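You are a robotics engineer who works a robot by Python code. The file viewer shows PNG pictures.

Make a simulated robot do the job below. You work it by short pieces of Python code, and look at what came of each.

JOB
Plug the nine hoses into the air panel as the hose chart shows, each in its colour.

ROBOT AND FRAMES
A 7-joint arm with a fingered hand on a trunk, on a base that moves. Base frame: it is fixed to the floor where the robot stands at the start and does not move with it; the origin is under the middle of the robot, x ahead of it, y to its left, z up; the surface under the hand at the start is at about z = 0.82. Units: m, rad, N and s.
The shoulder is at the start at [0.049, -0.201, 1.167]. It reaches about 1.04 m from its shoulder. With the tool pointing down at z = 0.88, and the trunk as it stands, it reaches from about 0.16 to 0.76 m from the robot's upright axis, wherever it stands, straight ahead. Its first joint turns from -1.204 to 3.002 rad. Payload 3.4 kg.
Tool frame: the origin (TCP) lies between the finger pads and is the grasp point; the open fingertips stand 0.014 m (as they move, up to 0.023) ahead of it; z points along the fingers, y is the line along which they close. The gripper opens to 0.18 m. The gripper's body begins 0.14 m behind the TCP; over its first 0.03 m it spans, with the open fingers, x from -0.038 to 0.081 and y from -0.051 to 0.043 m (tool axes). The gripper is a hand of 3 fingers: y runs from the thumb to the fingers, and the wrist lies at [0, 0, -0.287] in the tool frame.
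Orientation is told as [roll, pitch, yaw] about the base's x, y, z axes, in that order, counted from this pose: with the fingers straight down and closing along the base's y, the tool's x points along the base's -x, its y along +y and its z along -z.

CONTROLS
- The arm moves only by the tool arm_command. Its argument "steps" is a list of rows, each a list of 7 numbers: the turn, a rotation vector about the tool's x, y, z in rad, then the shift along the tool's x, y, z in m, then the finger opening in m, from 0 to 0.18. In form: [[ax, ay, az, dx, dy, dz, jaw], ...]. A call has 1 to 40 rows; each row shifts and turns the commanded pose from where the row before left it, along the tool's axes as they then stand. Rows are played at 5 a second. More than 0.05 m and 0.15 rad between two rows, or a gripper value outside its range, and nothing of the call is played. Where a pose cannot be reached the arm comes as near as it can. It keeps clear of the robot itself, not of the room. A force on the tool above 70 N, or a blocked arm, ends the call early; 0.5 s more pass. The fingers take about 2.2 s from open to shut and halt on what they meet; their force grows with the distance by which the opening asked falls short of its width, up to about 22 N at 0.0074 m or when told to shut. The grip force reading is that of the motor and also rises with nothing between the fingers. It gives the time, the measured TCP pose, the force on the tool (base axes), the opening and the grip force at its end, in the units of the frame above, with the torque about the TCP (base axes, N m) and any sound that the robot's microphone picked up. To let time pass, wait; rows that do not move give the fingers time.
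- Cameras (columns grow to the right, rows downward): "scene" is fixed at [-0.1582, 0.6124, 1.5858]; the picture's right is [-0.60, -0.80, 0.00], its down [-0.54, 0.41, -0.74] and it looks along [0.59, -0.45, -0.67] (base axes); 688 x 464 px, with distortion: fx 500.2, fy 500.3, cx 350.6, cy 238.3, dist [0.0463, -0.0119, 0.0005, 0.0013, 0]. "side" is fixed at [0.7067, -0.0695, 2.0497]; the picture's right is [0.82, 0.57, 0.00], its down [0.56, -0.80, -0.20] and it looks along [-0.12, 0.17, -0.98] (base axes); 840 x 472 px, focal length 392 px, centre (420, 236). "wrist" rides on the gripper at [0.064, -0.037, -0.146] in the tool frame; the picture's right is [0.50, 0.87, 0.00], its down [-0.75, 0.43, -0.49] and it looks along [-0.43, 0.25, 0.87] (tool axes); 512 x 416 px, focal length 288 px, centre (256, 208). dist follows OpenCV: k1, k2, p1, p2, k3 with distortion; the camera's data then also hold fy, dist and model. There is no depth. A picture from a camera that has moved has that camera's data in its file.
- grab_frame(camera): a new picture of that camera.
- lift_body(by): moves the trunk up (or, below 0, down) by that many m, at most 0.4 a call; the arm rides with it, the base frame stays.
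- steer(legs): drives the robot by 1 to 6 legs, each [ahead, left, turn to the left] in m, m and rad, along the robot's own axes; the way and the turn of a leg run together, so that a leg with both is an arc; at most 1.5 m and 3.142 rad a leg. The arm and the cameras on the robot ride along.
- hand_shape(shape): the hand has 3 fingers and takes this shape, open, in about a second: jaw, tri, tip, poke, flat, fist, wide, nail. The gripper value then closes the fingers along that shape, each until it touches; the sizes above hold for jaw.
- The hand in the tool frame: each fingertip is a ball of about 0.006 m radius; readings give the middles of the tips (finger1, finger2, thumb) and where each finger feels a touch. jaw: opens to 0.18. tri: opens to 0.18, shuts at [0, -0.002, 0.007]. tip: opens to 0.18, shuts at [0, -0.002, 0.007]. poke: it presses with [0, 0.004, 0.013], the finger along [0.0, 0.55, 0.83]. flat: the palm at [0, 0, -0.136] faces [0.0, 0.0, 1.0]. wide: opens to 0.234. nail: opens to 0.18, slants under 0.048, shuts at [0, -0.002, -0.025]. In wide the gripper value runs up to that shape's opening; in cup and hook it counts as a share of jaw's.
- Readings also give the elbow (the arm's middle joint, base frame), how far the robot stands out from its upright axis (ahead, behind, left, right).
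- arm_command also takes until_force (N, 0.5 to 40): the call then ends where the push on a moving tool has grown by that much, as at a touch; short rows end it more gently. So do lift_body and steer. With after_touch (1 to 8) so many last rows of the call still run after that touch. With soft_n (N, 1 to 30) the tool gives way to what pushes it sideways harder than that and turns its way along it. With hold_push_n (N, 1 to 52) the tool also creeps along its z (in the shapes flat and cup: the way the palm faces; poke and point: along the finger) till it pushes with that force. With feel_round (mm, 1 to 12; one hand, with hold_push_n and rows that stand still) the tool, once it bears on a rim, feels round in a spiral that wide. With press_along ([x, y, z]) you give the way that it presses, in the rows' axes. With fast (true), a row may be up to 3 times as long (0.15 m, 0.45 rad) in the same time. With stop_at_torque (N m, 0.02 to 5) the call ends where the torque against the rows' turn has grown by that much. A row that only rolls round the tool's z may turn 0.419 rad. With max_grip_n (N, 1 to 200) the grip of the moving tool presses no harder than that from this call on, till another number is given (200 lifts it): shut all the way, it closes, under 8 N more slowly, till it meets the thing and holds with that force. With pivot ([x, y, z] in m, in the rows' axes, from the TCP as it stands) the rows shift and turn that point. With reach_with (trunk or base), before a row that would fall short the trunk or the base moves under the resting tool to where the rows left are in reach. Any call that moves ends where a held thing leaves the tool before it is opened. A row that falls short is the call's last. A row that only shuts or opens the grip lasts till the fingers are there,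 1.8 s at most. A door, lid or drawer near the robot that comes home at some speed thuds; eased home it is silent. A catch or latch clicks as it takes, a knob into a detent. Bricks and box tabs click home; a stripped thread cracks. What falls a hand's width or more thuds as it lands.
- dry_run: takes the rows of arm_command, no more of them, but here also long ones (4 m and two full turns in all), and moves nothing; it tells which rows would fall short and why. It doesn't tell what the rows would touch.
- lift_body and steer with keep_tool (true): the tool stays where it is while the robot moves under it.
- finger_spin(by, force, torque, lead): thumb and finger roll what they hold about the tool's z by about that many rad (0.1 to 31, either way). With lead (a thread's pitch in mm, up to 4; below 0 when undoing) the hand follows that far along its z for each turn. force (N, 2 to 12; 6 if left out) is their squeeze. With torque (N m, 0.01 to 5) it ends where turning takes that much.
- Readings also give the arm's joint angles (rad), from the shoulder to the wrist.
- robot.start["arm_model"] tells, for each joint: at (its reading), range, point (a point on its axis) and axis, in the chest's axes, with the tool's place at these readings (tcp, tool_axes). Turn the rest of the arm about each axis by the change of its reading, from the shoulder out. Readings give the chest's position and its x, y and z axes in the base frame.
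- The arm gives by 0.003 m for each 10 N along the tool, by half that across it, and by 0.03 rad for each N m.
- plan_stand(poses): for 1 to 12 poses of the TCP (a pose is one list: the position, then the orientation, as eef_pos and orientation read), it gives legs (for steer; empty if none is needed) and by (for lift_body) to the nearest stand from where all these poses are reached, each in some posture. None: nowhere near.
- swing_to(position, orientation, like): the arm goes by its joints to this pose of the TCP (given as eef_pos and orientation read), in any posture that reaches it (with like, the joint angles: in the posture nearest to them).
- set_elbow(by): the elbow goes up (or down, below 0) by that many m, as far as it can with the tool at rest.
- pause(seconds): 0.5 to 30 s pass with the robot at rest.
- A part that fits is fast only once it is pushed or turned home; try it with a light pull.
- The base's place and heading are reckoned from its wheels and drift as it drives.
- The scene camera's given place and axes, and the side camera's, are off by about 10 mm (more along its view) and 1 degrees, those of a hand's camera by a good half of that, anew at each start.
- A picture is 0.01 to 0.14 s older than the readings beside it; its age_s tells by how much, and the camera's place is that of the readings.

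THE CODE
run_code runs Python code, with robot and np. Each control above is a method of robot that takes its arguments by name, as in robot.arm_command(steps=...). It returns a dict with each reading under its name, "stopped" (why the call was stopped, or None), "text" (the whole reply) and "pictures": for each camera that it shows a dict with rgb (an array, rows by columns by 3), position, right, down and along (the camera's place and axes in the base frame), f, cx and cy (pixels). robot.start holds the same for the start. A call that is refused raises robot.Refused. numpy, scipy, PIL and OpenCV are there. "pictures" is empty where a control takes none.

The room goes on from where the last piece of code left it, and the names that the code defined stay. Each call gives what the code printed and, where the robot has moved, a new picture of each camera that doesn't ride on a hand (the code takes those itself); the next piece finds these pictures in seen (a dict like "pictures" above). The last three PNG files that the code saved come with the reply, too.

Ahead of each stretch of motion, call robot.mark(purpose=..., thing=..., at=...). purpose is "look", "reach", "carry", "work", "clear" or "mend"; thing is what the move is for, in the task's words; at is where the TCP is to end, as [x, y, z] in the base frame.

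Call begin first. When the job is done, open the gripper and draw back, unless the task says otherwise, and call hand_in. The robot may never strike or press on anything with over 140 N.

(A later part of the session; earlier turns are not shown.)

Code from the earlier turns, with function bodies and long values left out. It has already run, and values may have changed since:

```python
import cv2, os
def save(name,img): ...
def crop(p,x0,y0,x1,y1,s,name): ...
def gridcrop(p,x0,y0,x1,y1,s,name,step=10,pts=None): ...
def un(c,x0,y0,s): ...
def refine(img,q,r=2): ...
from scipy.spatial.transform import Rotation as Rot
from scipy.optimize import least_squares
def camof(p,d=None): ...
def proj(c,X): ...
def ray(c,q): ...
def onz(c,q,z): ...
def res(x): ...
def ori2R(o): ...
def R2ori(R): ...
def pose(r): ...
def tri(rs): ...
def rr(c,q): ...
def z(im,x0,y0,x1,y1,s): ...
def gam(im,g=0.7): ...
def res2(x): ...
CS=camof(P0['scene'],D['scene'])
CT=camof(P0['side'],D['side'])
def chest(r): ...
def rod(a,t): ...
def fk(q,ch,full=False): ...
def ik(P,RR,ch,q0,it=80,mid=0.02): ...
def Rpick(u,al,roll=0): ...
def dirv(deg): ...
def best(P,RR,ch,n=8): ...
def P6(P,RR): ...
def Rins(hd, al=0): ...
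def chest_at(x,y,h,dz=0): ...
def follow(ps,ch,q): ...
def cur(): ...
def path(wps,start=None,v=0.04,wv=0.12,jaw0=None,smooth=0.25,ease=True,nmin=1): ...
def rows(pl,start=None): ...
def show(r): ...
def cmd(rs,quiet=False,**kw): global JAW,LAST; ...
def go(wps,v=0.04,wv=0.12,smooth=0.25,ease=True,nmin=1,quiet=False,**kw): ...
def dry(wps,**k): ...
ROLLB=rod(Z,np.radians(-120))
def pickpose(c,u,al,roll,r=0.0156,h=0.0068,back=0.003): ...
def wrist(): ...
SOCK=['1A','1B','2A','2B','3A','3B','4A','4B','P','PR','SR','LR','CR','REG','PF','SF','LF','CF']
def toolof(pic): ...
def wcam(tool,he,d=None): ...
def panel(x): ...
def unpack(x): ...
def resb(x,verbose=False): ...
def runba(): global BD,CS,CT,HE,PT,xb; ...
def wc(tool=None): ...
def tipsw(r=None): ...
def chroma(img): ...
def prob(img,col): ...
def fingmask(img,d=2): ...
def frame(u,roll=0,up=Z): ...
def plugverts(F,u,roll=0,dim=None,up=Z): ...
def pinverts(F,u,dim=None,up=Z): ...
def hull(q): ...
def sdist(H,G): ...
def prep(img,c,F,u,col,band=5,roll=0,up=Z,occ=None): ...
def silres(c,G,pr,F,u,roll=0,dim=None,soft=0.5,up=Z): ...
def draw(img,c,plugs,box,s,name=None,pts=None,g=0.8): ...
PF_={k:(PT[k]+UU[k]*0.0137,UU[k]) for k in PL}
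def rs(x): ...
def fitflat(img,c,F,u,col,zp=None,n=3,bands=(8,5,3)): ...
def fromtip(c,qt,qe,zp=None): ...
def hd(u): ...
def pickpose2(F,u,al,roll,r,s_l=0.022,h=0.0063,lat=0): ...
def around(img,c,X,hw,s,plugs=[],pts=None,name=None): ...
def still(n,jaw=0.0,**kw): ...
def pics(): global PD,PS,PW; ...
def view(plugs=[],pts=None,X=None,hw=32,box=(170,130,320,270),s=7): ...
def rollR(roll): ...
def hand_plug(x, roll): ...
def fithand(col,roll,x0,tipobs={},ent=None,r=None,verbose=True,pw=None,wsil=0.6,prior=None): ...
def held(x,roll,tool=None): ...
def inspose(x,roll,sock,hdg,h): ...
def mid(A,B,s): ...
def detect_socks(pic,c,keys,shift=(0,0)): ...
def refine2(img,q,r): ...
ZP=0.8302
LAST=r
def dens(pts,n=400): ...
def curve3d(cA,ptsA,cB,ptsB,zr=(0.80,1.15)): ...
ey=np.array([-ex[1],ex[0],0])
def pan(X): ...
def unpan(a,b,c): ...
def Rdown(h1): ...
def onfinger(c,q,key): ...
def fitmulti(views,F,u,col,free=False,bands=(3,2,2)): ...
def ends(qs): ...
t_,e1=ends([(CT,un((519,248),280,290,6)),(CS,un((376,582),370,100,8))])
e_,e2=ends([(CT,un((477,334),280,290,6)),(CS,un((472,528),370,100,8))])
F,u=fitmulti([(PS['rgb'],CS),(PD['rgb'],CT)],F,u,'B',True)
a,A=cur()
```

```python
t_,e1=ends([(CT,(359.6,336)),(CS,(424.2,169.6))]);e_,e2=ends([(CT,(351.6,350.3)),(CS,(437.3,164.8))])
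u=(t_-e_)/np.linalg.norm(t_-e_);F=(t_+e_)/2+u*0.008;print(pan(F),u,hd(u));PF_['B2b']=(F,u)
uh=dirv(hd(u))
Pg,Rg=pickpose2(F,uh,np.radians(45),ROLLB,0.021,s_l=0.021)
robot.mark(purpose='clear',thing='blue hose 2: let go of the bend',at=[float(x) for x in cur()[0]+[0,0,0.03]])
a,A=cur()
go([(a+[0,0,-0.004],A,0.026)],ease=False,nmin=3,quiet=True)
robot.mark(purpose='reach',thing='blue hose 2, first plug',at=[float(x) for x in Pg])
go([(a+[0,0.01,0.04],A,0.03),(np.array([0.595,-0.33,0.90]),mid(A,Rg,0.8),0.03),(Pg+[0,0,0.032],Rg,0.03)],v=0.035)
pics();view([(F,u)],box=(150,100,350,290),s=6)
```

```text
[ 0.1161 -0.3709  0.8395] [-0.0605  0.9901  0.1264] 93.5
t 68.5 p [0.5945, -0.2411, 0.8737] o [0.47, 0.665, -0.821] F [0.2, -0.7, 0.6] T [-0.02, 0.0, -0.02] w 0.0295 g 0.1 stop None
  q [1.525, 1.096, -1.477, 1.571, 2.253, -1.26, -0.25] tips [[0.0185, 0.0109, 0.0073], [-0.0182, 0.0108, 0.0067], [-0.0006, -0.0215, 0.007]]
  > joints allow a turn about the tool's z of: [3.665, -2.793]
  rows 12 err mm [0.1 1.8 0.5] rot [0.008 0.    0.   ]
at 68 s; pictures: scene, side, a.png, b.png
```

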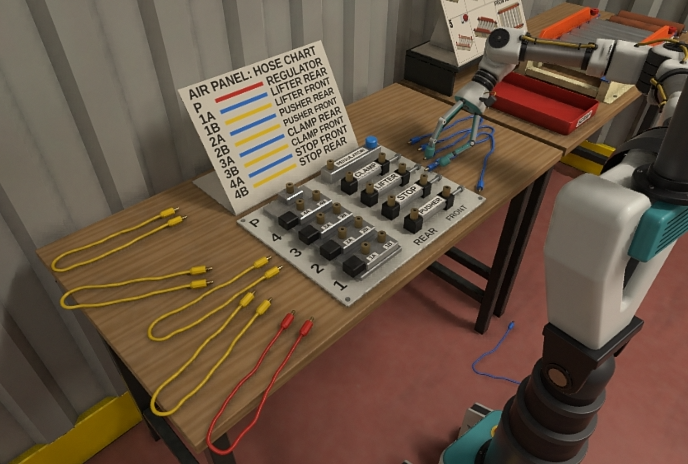

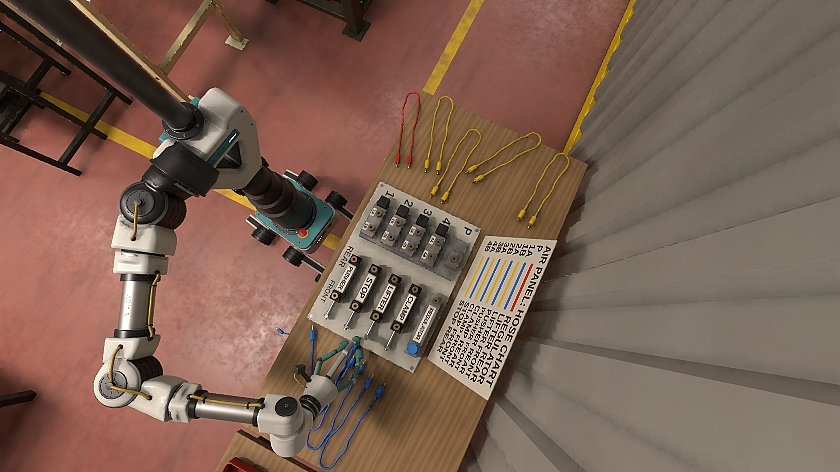

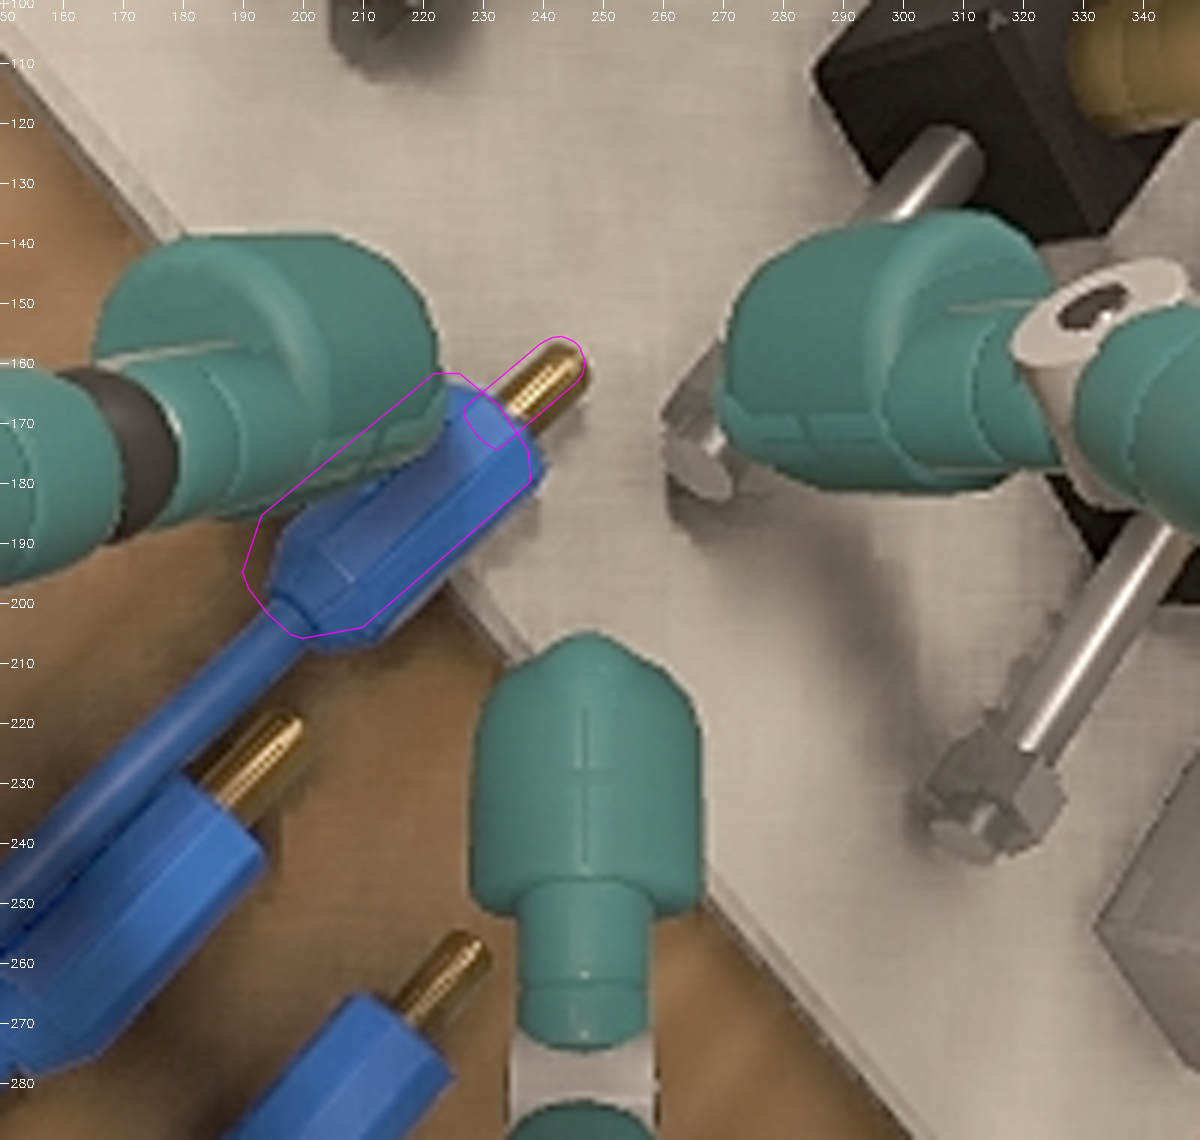

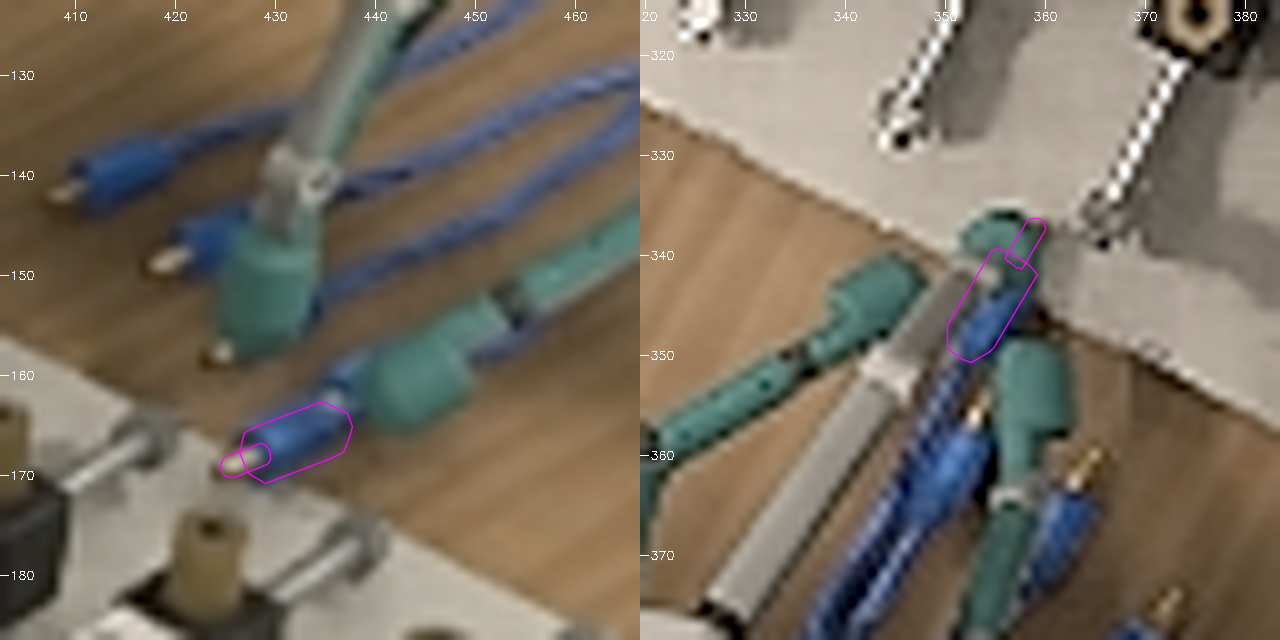

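```python
def fitedge(img,c,F,u,col,pitch=0.06):
    # plug lying on the plate's edge: height tied to the plate at the edge
    x0=np.array([F[0],F[1],np.arctan2(u[1],u[0]),pitch]);x=x0.copy()
    def mk(x):
        uu=np.array([np.cos(x[2])*np.cos(x[3]),np.sin(x[2])*np.cos(x[3]),np.sin(x[3])]);return np.array([x[0],x[1],ZP+0.006+0.011*np.sin(max(x[3],0))]),uu
    for b,soft in((6,1.2),(4,0.7),(3,0.5)):
        G,pr=prep(img,c,*mk(x),col,band=b,occ=fingmask(img,1))
        s=least_squares(lambda y:np.r_[silres(c,G,pr,*mk(y),soft=soft)/0.4,(y[3]-pitch)/0.03],x,loss='soft_l1',x_scale=[.001,.001,.05,.05]);x=s.x
    return mk(x)+(np.sqrt(np.mean(s.fun[:-1]**2))*0.4,)
F,u,e=fitedge(PW['rgb'],wc(),F,u,'B');print(pan(F),u,hd(u),e)
draw(PW['rgb'],wc(),[(F,u)],(170,130,300,240),7,'c.png')
AE=np.radians(32);uh=dirv(hd(u))
P1,Rg=pickpose2(F,uh,AE,ROLLB,0.021,s_l=0.0195,h=0.0075)
P2,_=pickpose2(F,uh,AE,ROLLB,0.0125,s_l=0.0195,h=0.0058)
print(P1,P2)
go([(P1+[0,0,0.012],Rg,0.03),(P1,Rg,0.03)],v=0.01,wv=0.08)
go([(P2,Rg,0.014)],v=0.0015,ease=False,nmin=4,max_grip_n=6)
r=still(3,0.0);print(tipsw())
pics();view([(F,u)])
```

```text
[ 0.1179 -0.3691  0.8375] [-0.1307  0.9846  0.1161] 97.6 0.1342326623380587
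[ 0.5973 -0.2421  0.8426] [ 0.5976 -0.2443  0.8373]
t 70.4 p [0.5973, -0.2433, 0.8455] o [0.677, 0.811, -0.607] F [-2.0, -0.8, 6.4] T [-0.14, -0.29, -0.04] w 0.0282 g 0.1 stop None
  q [1.384, 1.005, -1.412, 1.288, 2.457, -1.377, -0.559] tips [[0.0185, 0.0109, 0.0073], [-0.0136, 0.0117, 0.0071], [-0.0006, -0.0215, 0.007]]
  > touch: [-, [-0.0426, 0.0243, -0.0182], -]
  > joints allow a turn about the tool's z of: [3.665, -2.618]
  rows 7 err mm [-0.  -1.2  2.9] rot [-0.007 -0.012  0.001]
t 72.5 p [0.5967, -0.2459, 0.8372] o [0.678, 0.833, -0.607] F [-0.4, -0.8, 7.2] T [0.13, 0.02, -0.01] w 0.0179 g 6.7 stop None
  q [1.367, 0.988, -1.407, 1.248, 2.47, -1.398, -0.571] tips [[0.0131, 0.0065, 0.0063], [-0.0073, 0.0059, 0.0063], [0.0003, -0.0144, 0.0068]]
  > touch: [[0.0114, 0.0041, 0.0099], [-0.0057, 0.0027, 0.0056], [0.0003, -0.0093, 0.0049]]
  > joints allow a turn about the tool's z of: [3.665, -2.618]
  rows 6 err mm [-0.9 -1.6 -0.1] rot [0.006 0.005 0.001]
t 73.3 p [0.5966, -0.2459, 0.837] o [0.677, 0.835, -0.609] F [-1.5, -1.6, 6.5] T [0.13, 0.0, 0.01] w 0.0184 g 6.8 stop None
  q [1.367, 0.986, -1.407, 1.246, 2.47, -1.4, -0.571] tips [[0.0131, 0.0065, 0.0063], [-0.0073, 0.0059, 0.0063], [-0.0004, -0.0143, 0.0059]]
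  > mean force: [-0.3, -1.65, 6.99]
  > touch: [[0.0124, 0.0045, 0.0103], [-0.0058, 0.0031, 0.0056], [0.0015, -0.0102, 0.0046]]
  > joints allow a turn about the tool's z of: [3.665, -2.618]
[[ 0.594  -0.2331  0.8461]
 [ 0.6048 -0.2412  0.8308]
 [ 0.5843 -0.2464  0.8276]]
at 73 s; pictures: scene, side, c.png, a.png, b.png
```

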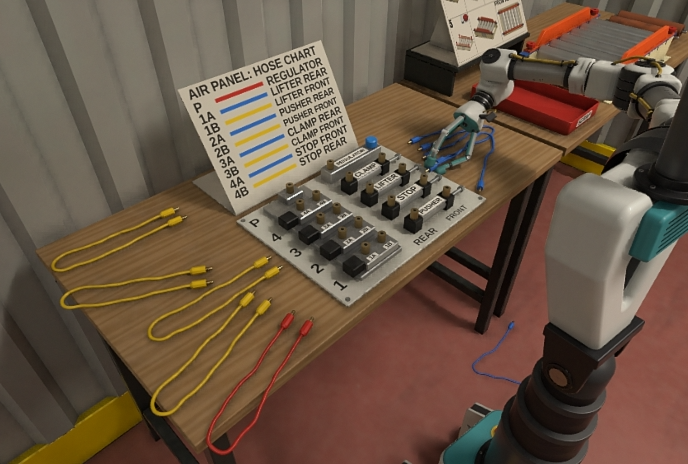

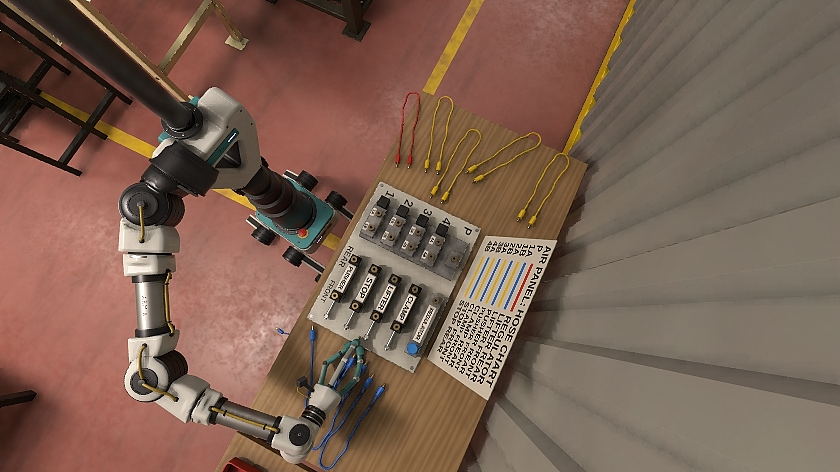

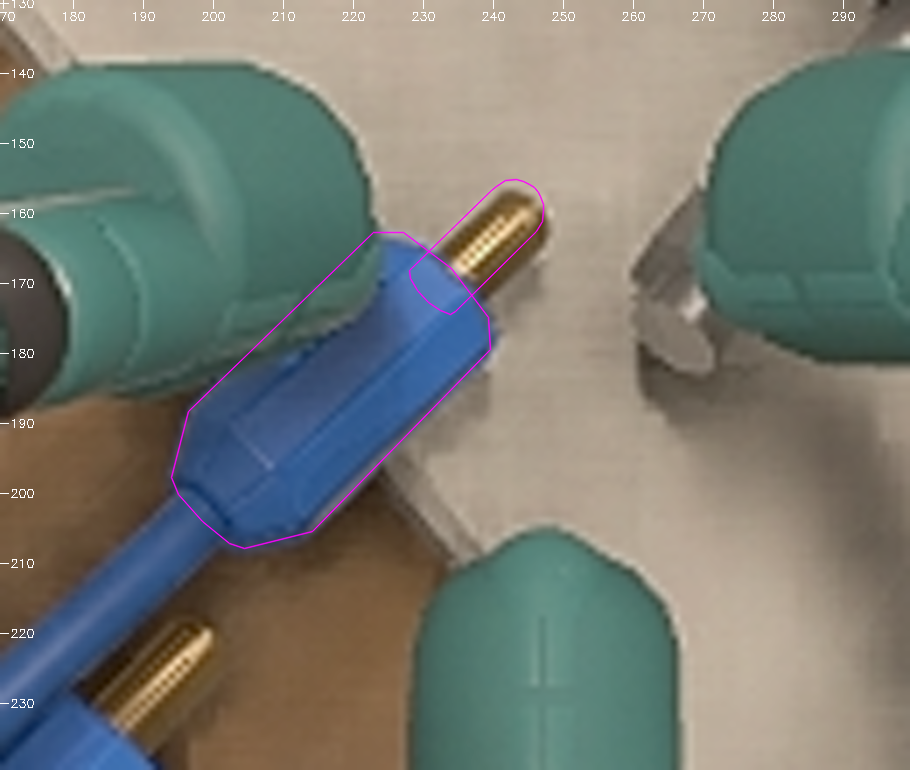

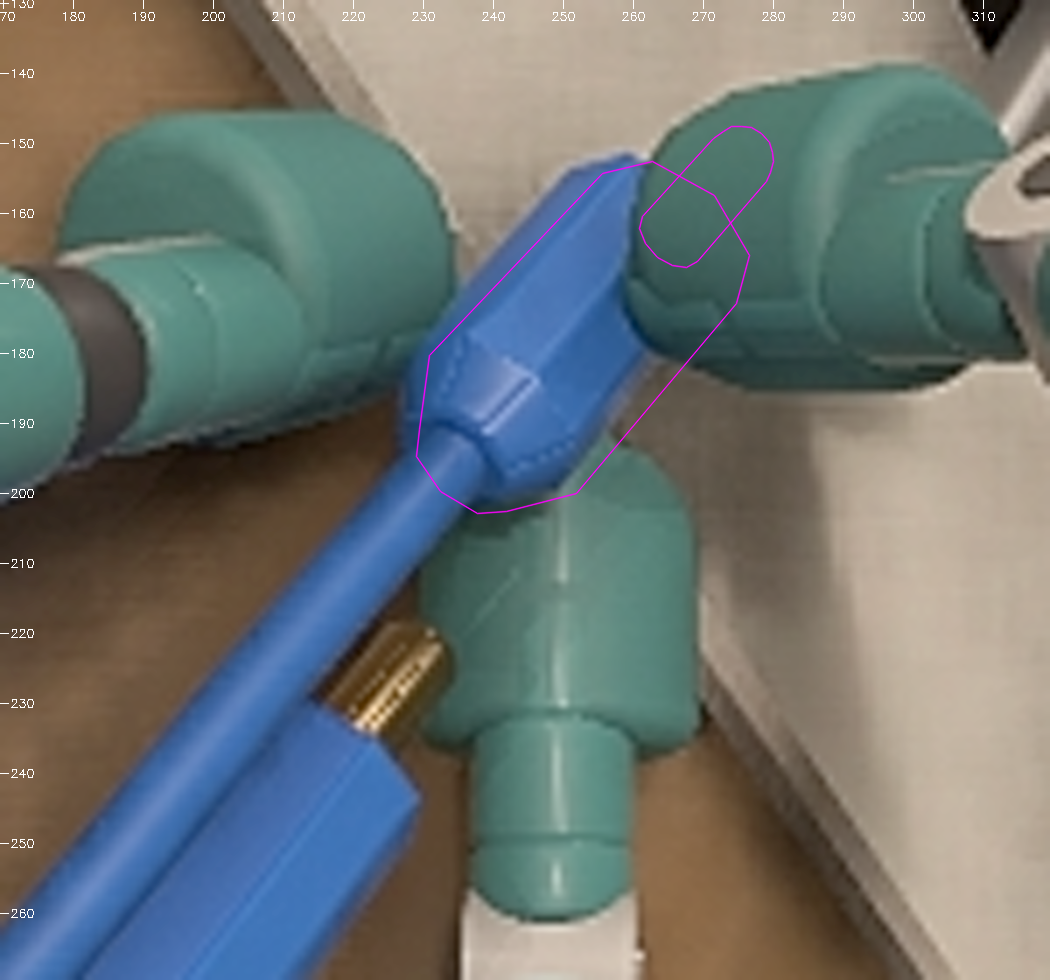

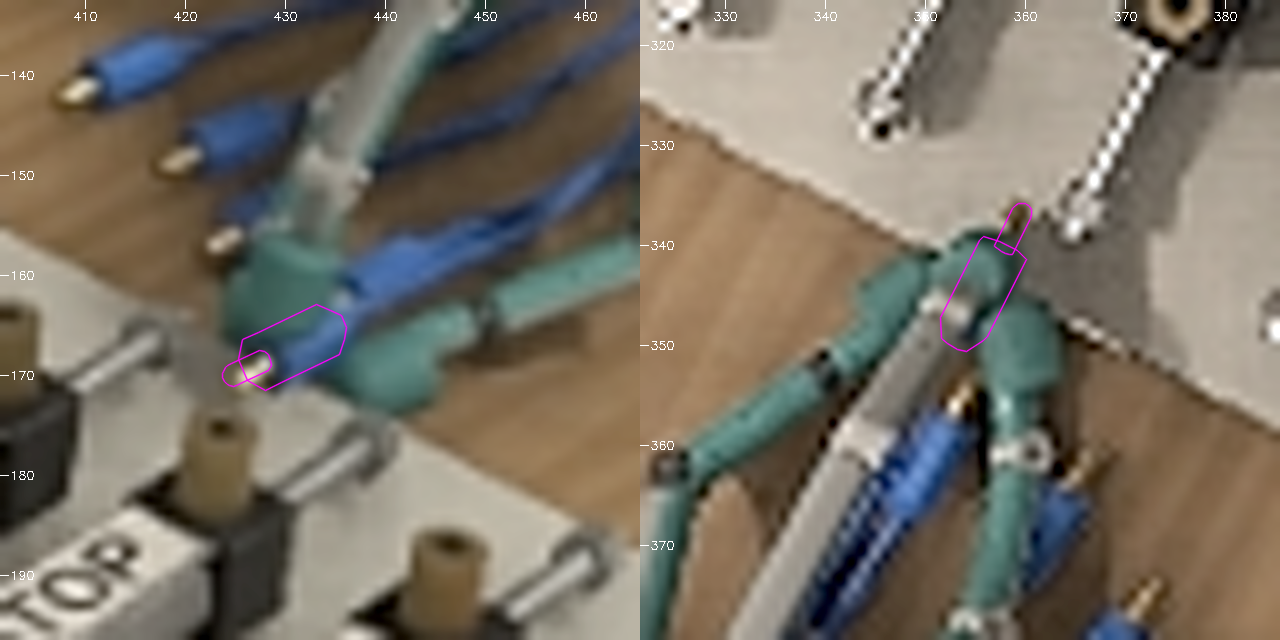

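```python
robot.mark(purpose='carry',thing='blue hose 2, first plug to LIFTER REAR',at=[float(x) for x in PT['LR']+[0,0,0.025]])
a,A=cur()
go([(a+[0,0,0.012],A,0.0),(a+[0,0.003,0.035],A,0.0)],v=0.008,max_grip_n=14)
pics()
a0=np.radians(22);XH1=np.r_[np.array([0,0.0,0.007])+0.016*np.array([0,-np.sin(a0),np.cos(a0)]),a0,0,0]
xh=fithand('B',ROLLB,XH1)
view([held(xh,ROLLB)])
```

```text
t 75.2 p [0.5963, -0.2417, 0.8703] o [0.666, 0.834, -0.617] F [0.2, -0.3, -0.6] T [0.01, 0.0, 0.02] w 0.0183 g 14.2 stop None
  q [1.405, 1.014, -1.386, 1.307, 2.459, -1.408, -0.497] tips [[0.0095, 0.0072, 0.0063], [-0.0078, 0.0046, 0.0065], [-0.0004, -0.0136, 0.0059]]
  > touch: [[0.0055, 0.004, 0.007], [-0.0054, 0.0014, 0.0056], [0.0006, -0.0097, 0.0053]]
  > joints allow a turn about the tool's z of: [3.665, -2.618]
  rows 7 err mm [-0.3  1.2 -1.7] rot [-0.007  0.003  0.   ]
x mm [-2.5 -5.8 19.8] al,yaw,spin [18.6 -1.3 15.3] tip [ -2.8 -10.6  34. ] sil 0.12 328 tipres [] [] d [10.7 11.5 12.3] stations [11.  16.1 17.1]
at 76 s; pictures: scene, side, a.png, b.png
```

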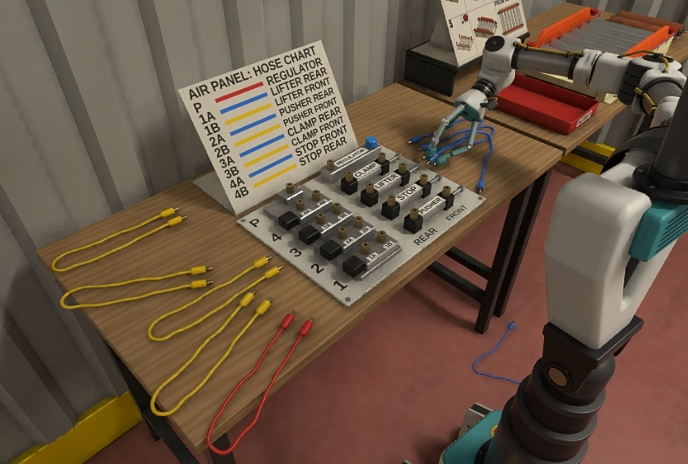

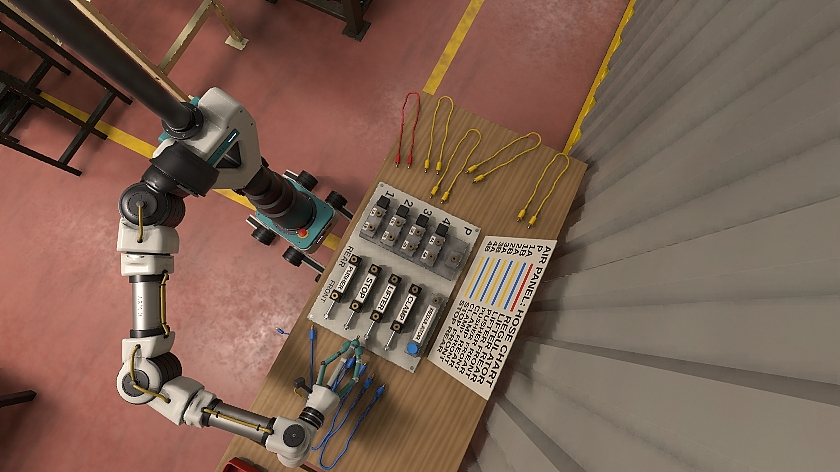

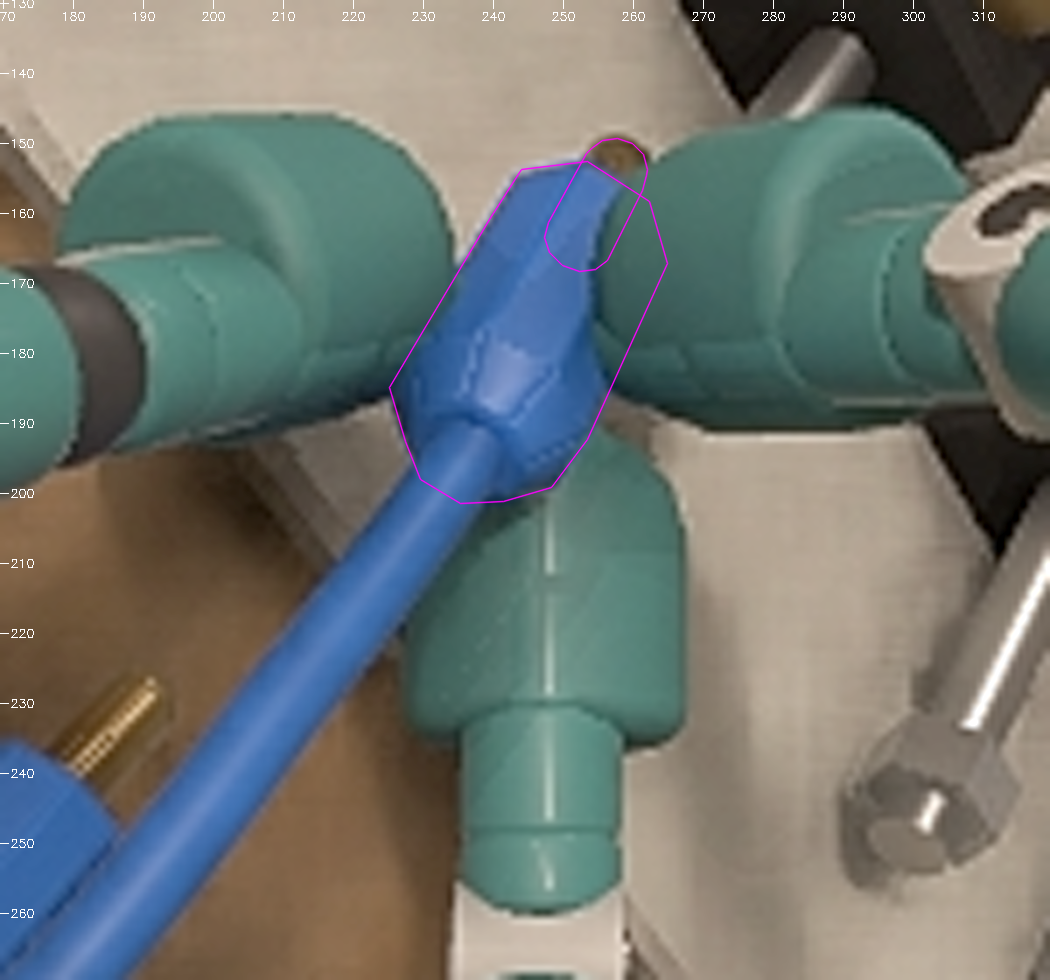

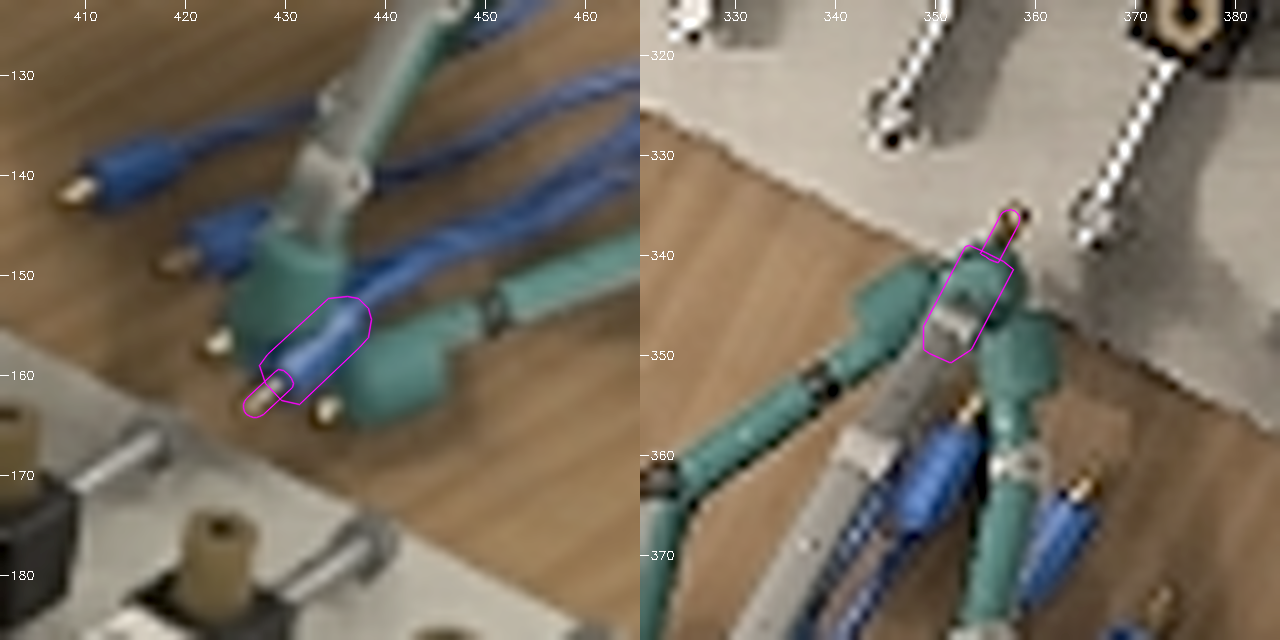

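```python
Pi,Ri=inspose(xh,ROLLB,PT['LR'],98,0.012)
a,A=cur();print(Pi)
wp=[(np.array([0.592,-0.20,0.92]),mid(A,Ri,0.35),0.0),(np.array([0.588,-0.13,0.945]),mid(A,Ri,0.75),0.0)]
go(wp,v=0.02,wv=0.08)
pics()
if not LAST['stopped']: xh=fithand('B',ROLLB,xh)
view([held(xh,ROLLB)],hw=70)
```

```text
[ 0.5841 -0.0122  0.9321]
t 79.1 p [0.5885, -0.1293, 0.9448] o [0.025, 0.002, -0.911] F [-0.6, -0.3, -0.9] T [0.02, 0.03, 0.03] w 0.0183 g 14.0 stop None
  q [1.913, 0.696, -1.693, 1.902, 1.745, -1.524, 0.531] tips [[0.0098, 0.0037, 0.0059], [-0.0071, 0.0038, 0.0054], [0.001, -0.0143, 0.0064]]
  > touch: [[0.0071, 0.0022, 0.0062], [-0.0037, 0.0013, 0.005], [0.0005, -0.0109, 0.0057]]
  > joints allow a turn about the tool's z of: [2.443, -3.491]
  rows 15 err mm [ 0.5  0.7 -0.2] rot [ 0.005 -0.004  0.003]
x mm [-3.7 -4.3 20.9] al,yaw,spin [13.8 -1.2  7.7] tip [-4.  -7.8 35.4] sil 0.1 289 tipres [] [] d [ 9.6 11.1 11.7] stations [13.1 17.3 16.4]
at 81 s; pictures: scene, side, a.png, b.png
```

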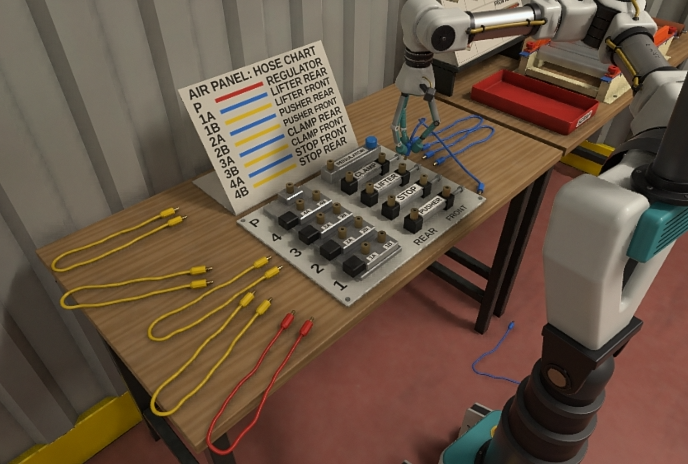

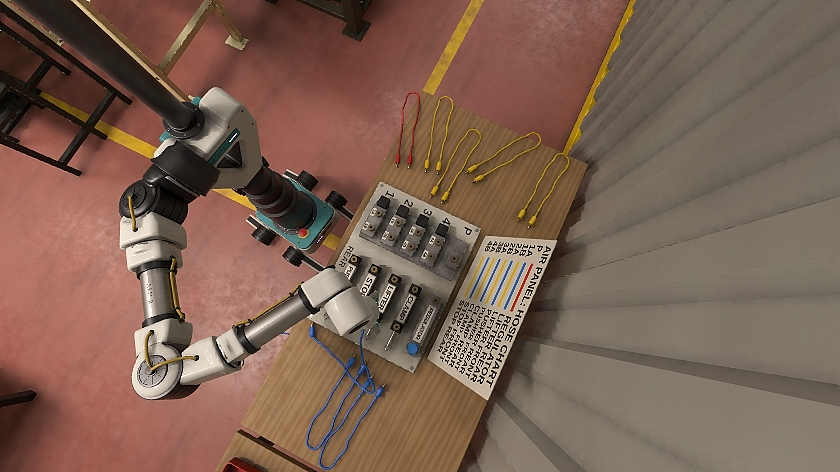

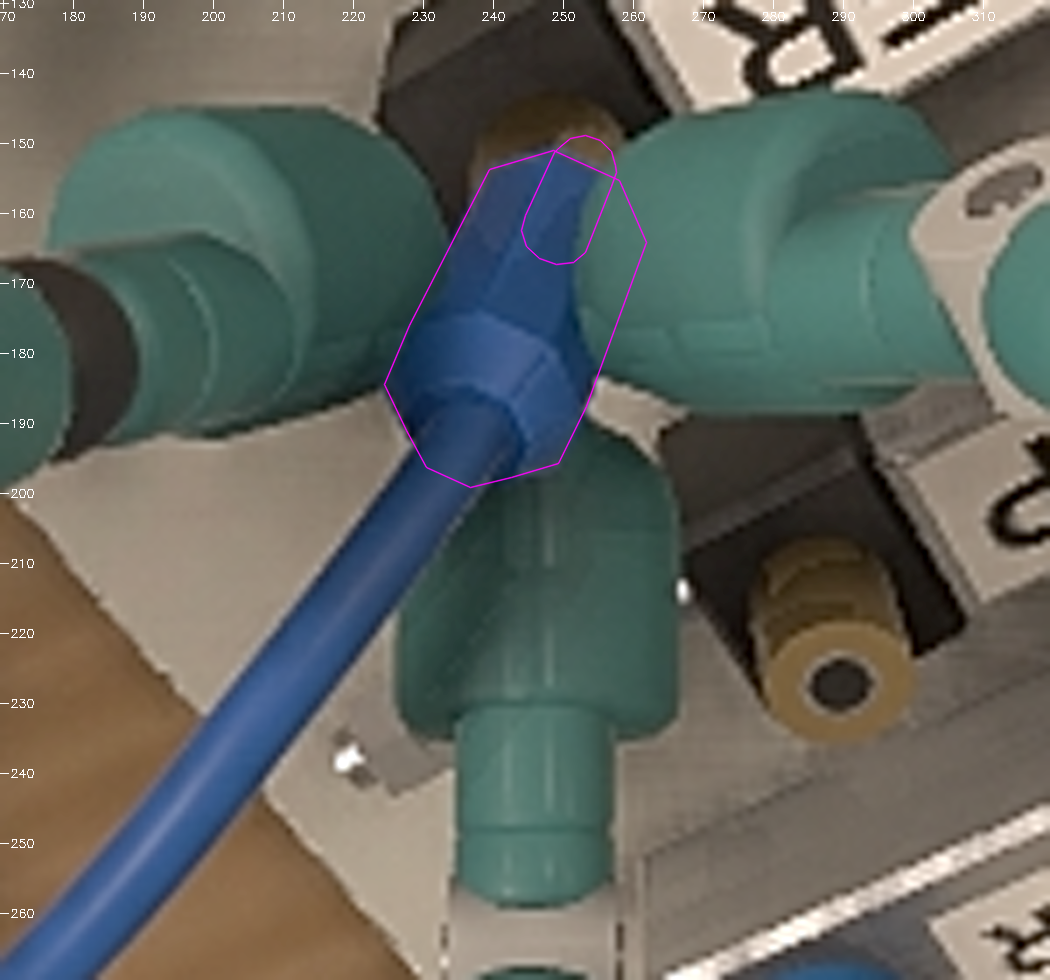

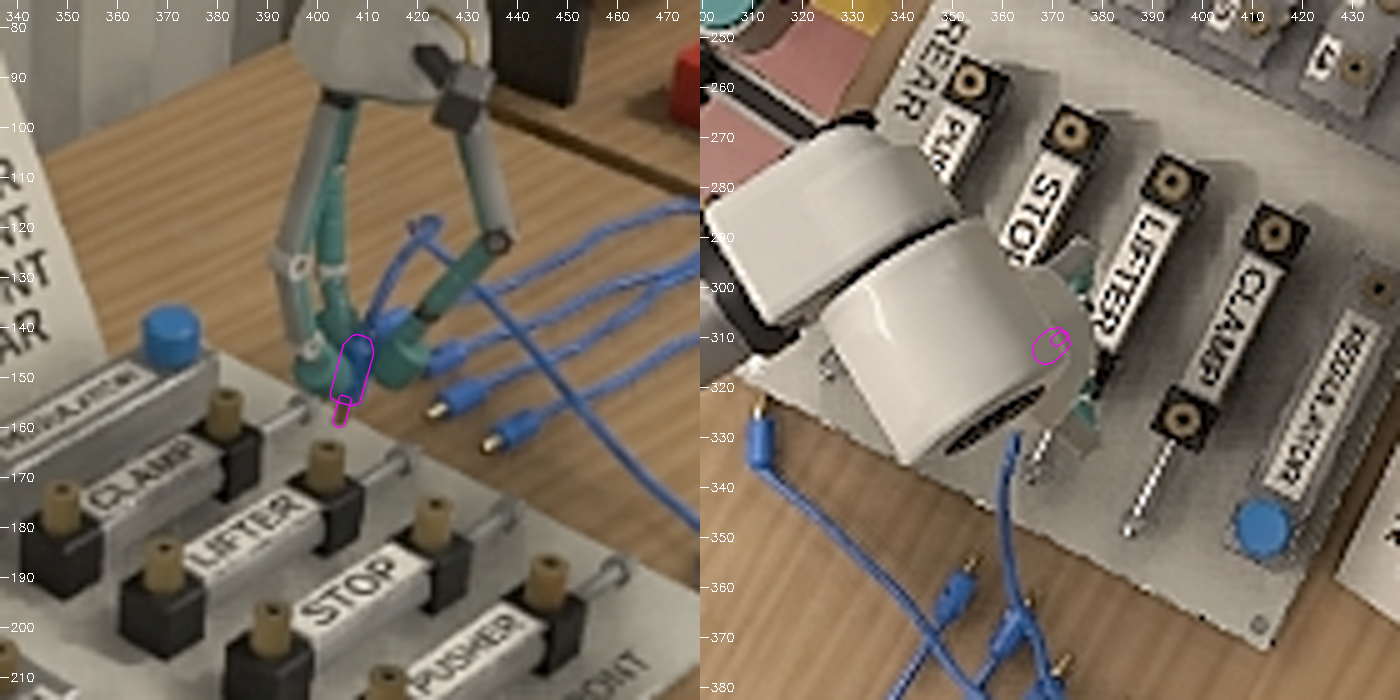

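```python
Pi,Ri=inspose(xh,ROLLB,PT['LR'],98,0.012)
go([(Pi+[0,-0.03,0.014],Ri,0.0),(Pi,Ri,0.0)],v=0.02,wv=0.08)
pics()
if not LAST['stopped']: xh=fithand('B',ROLLB,xh)
view([held(xh,ROLLB)],[PT[k] for k in SOCK],hw=35,box=(130,60,380,290),s=5)
```

```text
t 86.9 p [0.5866, -0.0127, 0.9332] o [-0.107, -0.22, -0.897] F [0.1, 0.1, 0.3] T [0.01, 0.0, 0.0] w 0.0179 g 13.8 stop None
  q [1.92, 0.281, -1.749, 1.744, 1.702, -1.656, 0.766] tips [[0.0095, 0.0031, 0.0064], [-0.0084, 0.0025, 0.0055], [-0.0005, -0.0144, 0.0061]]
  > touch: [[0.0083, 0.0008, 0.0073], [-0.0054, 0.0004, 0.0055], [-0.0002, -0.0109, 0.006]]
  > joints allow a turn about the tool's z of: [2.269, -3.665]
  rows 9 err mm [ 1.4 -0.7  0.4] rot [-0.004  0.002  0.001]
x mm [-4.2 -3.4 21.3] al,yaw,spin [11.3 -2.9 13.7] tip [-5.  -6.4 36. ] sil 0.12 297 tipres [] [] d [ 9.3 11.5 11.8] stations [13.4 17.8 16.6]
at 89 s; pictures: scene, side, a.png, b.png
```

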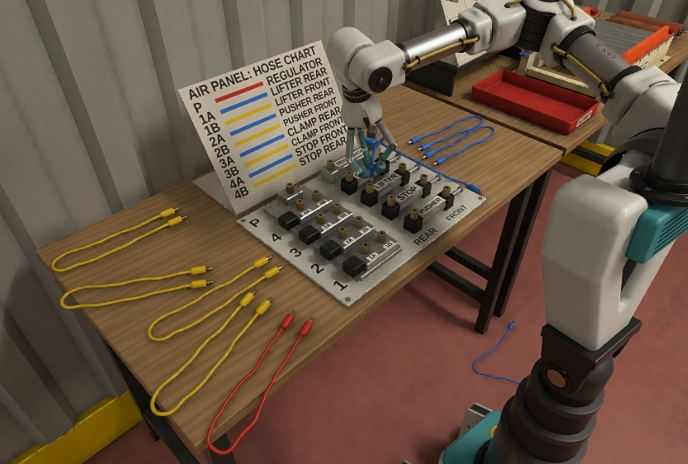

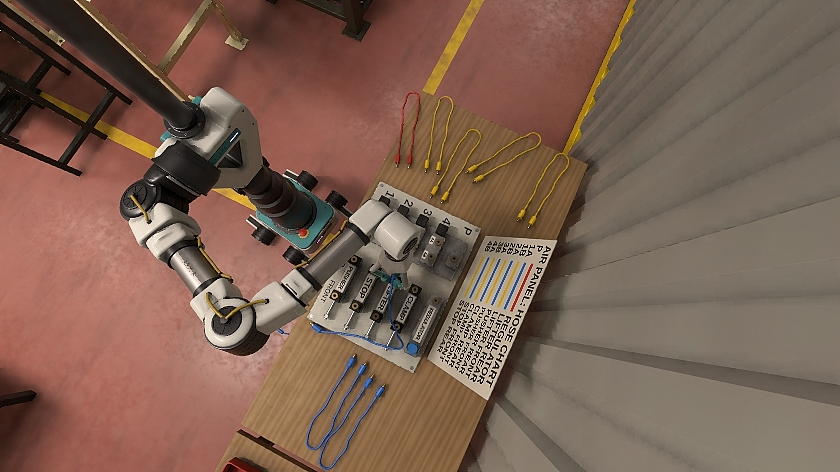

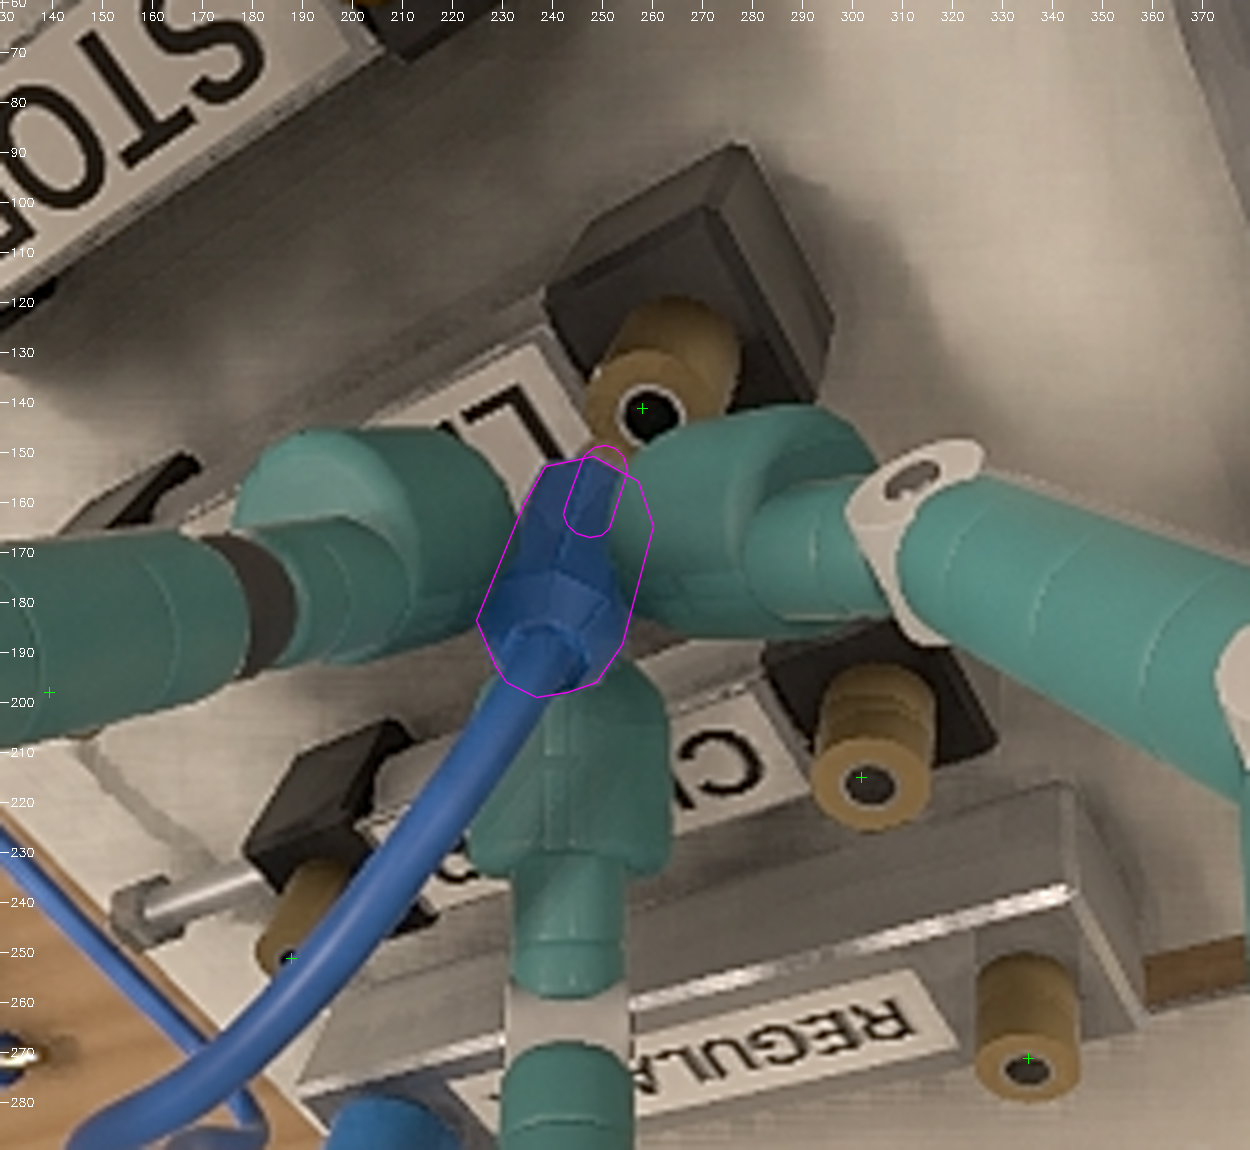

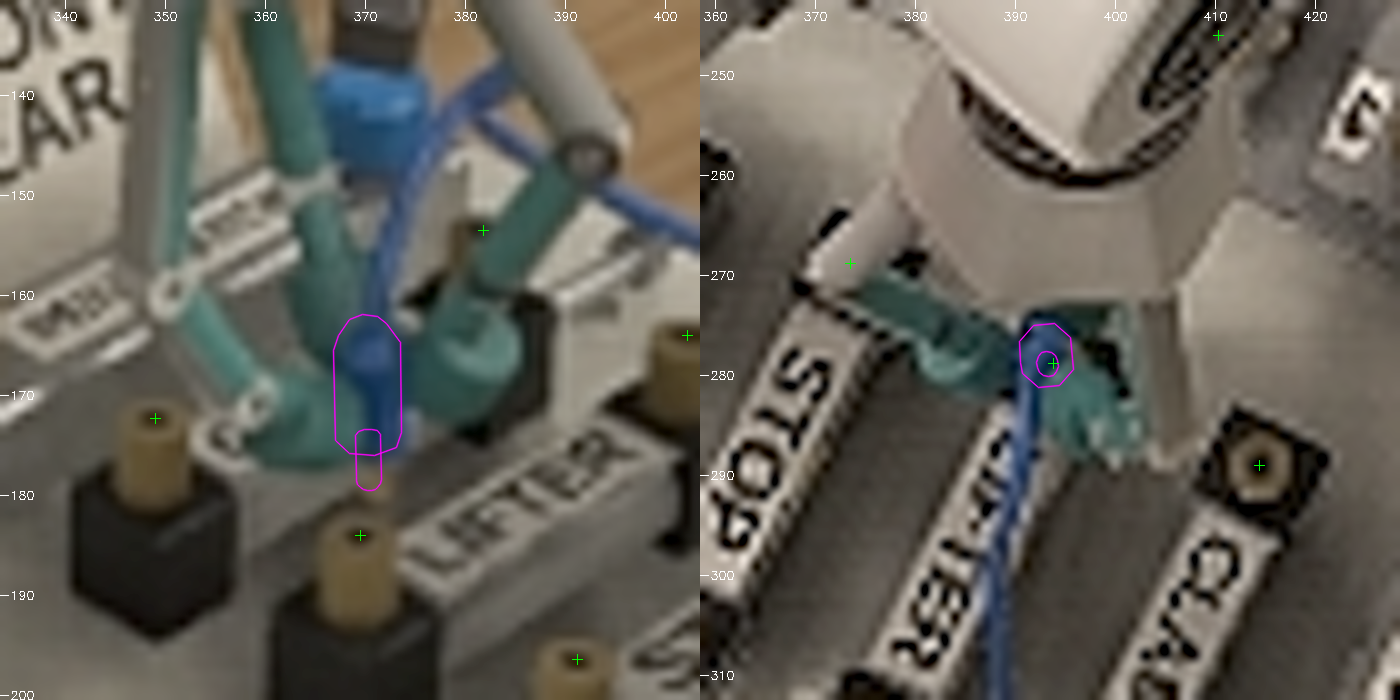

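```python
OCC=set()
def sockfit(img,c,k,occ):
    """offset (px) of the dark bore of socket k from its projection, by matching an ellipse template"""
    X=PT[k];q=proj(c,X);d=(X-c['t'])@c['R'][:,2]
    if d<0.05 or not(8<q[0]<504 and 8<q[1]<408): return None
    v=(c['t']-X)/np.linalg.norm(c['t']-X)
    if v[2]<0.4: return None
    an=np.linspace(0,2*np.pi,24,endpoint=False);ring=np.stack([np.cos(an),np.sin(an),0*an],1)
    rads=[0.0005,0.0015,0.0024,0.0046,0.0056,0.0066];Q=np.stack([proj(c,X+ring*r_) for r_ in rads])
    g=np.log(img[...,0].astype(np.float32)+10);rr_,gg_,bb_,ss_=chroma(img)
    best=None;offs=np.arange(-10,10.1,0.5);OX,OY=np.meshgrid(offs,offs)
    def samp(im,ox,oy): return cv2.remap(im,(Q[...,0].ravel()[None]+ox.ravel()[:,None]).astype(np.float32),(Q[...,1].ravel()[None]+oy.ravel()[:,None]).astype(np.float32),cv2.INTER_LINEAR,borderMode=cv2.BORDER_REPLICATE).reshape(-1,len(rads),24)
    V=samp(g,OX,OY);Br=samp((rr_-bb_).astype(np.float32),OX,OY);Oc=samp(occ.astype(np.float32),OX,OY)
    ok=1-np.clip(Oc.max(1)*3,0,1)
    sc=(np.clip(V[:,3:].mean(1)-V[:,:3].mean(1),-1,0.8)*np.clip(Br[:,4:].mean(1)/0.15,0,1)*ok).mean(1)
    i=sc.argmax()
    if sc[i]<0.22 or ok[i].mean()<0.55 or max(abs(OX.ravel()[i]),abs(OY.ravel()[i]))>9.4: return None
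    o=np.array([OX.ravel()[i],OY.ravel()[i]])
    # sub-pixel: edge of the bore along rays
    for it in range(2):
        rs=np.linspace(0.0015,0.0052,38);L=np.stack([proj(c,X+ring*r_) for r_ in rs],1)+o
        Vv=cv2.remap(img[...,1].astype(np.float32),L[...,0].astype(np.float32),L[...,1].astype(np.float32),cv2.INTER_CUBIC);oc=cv2.remap(occ.astype(np.float32),L[...,0].astype(np.float32),L[...,1].astype(np.float32),cv2.INTER_LINEAR).max(1)
        A_=[];b_=[]
        for j in range(24):
            lo=Vv[j,:8].min();hi=Vv[j,18:].max()
            if oc[j]>0.05 or hi-lo<15: continue
            t=(lo+hi)/2;m=np.where(Vv[j]>t)[0];m=m[m>0]
            if len(m)==0: continue
            m=m[0];re=rs[m-1]+(rs[1]-rs[0])*np.clip((t-Vv[j,m-1])/(Vv[j,m]-Vv[j,m-1]+1e-6),0,1);A_.append([ring[j,0],ring[j,1],1]);b_.append(re)
        if len(b_)<12: return None
        A_=np.array(A_+[[0,0,1.0]]);b_=np.array(b_+[0.0035]);s_=np.linalg.lstsq(A_,b_,rcond=None)[0];w_=1/(1+((A_@s_-b_)/0.0002)**2);s_=np.linalg.lstsq(A_*w_[:,None],b_*w_,rcond=None)[0]
        o=o+proj(c,X+[s_[0],s_[1],0])-q
    return q+o
def hosemask(img):
    m=(prob(img,'B')>0.3)|(prob(img,'R')>0.5)
    r,g,b,s=chroma(img);m|=((g-b)>0.27)&(s>200)
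    return cv2.dilate(m.astype(np.uint8),np.ones((3,3),np.uint8))>0
DT=np.zeros(6)   # correction of the read pose into the frame of the panel model
def tool_c(): 
    a,A=cur();return a+DT[:3],Rot.from_rotvec(DT[3:]).as_matrix()@A
def wc(tool=None): return wcam(tool if tool is not None else tool_c(),HE)
def held(x,roll,tool=None):
    a,A=tool or tool_c();F,u,up=hand_plug(x,roll);return (a+A@F,A@u,x[5],A@up)
def locate(sig=0.002,sigr=0.003,verbose=True,d0=None):
    global DT
    img=PW['rgb'];occ=fingmask(img,1)|hosemask(img);d0=DT.copy() if d0 is None else d0;c=wcam(cur(),HE,d0)
    o={k:sockfit(img,c,k,occ) for k in SOCK if k not in OCC};o={k:v for k,v in o.items() if v is not None}
    if not o: print('no sockets');return o
    Xs=np.array([PT[k] for k in o]);Qs=np.array(list(o.values()))
    s=least_squares(lambda d:np.r_[((proj(wcam(cur(),HE,d),Xs)-Qs)/0.35).ravel(),(d[:2]-d0[:2])/sig,d[2]/0.001,d[3:5]/0.002,(d[5]-d0[5])/sigr],d0,loss='soft_l1',x_scale=0.001)
    DT=s.x;e=proj(wcam(cur(),HE,DT),Xs)-Qs
    if verbose: print('DT',(DT*1000).round(1),{k:float(np.linalg.norm(x).round(1)) for k,x in zip(o,e)})
    return o
o=locate()
Pi,Ri=inspose(xh,ROLLB,PT['LR'],98,0.012)
def tocmd(P,Rr): return P-DT[:3],Rot.from_rotvec(-DT[3:]).as_matrix()@Rr
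F,u,_,_=held(xh,ROLLB);print('tip-socket mm',((F+u*0.015-PT['LR'])*1000).round(1),u)
view([held(xh,ROLLB)],[PT[k] for k in SOCK],hw=20,box=(200,110,350,290),s=6)
```

```text
DT [-1.4 -0.8 -0.6  0.2  0.9  0.5] {'3B': 0.0, '4B': 0.1, 'SR': 0.1, 'LR': 0.2, 'CR': 0.3, 'REG': 1.7, 'SF': 0.1}
tip-socket mm [-0.8 -3.3 11.6] [-0.0253 -0.0494 -0.9985]
at 89 s; pictures: a.png, b.png
```

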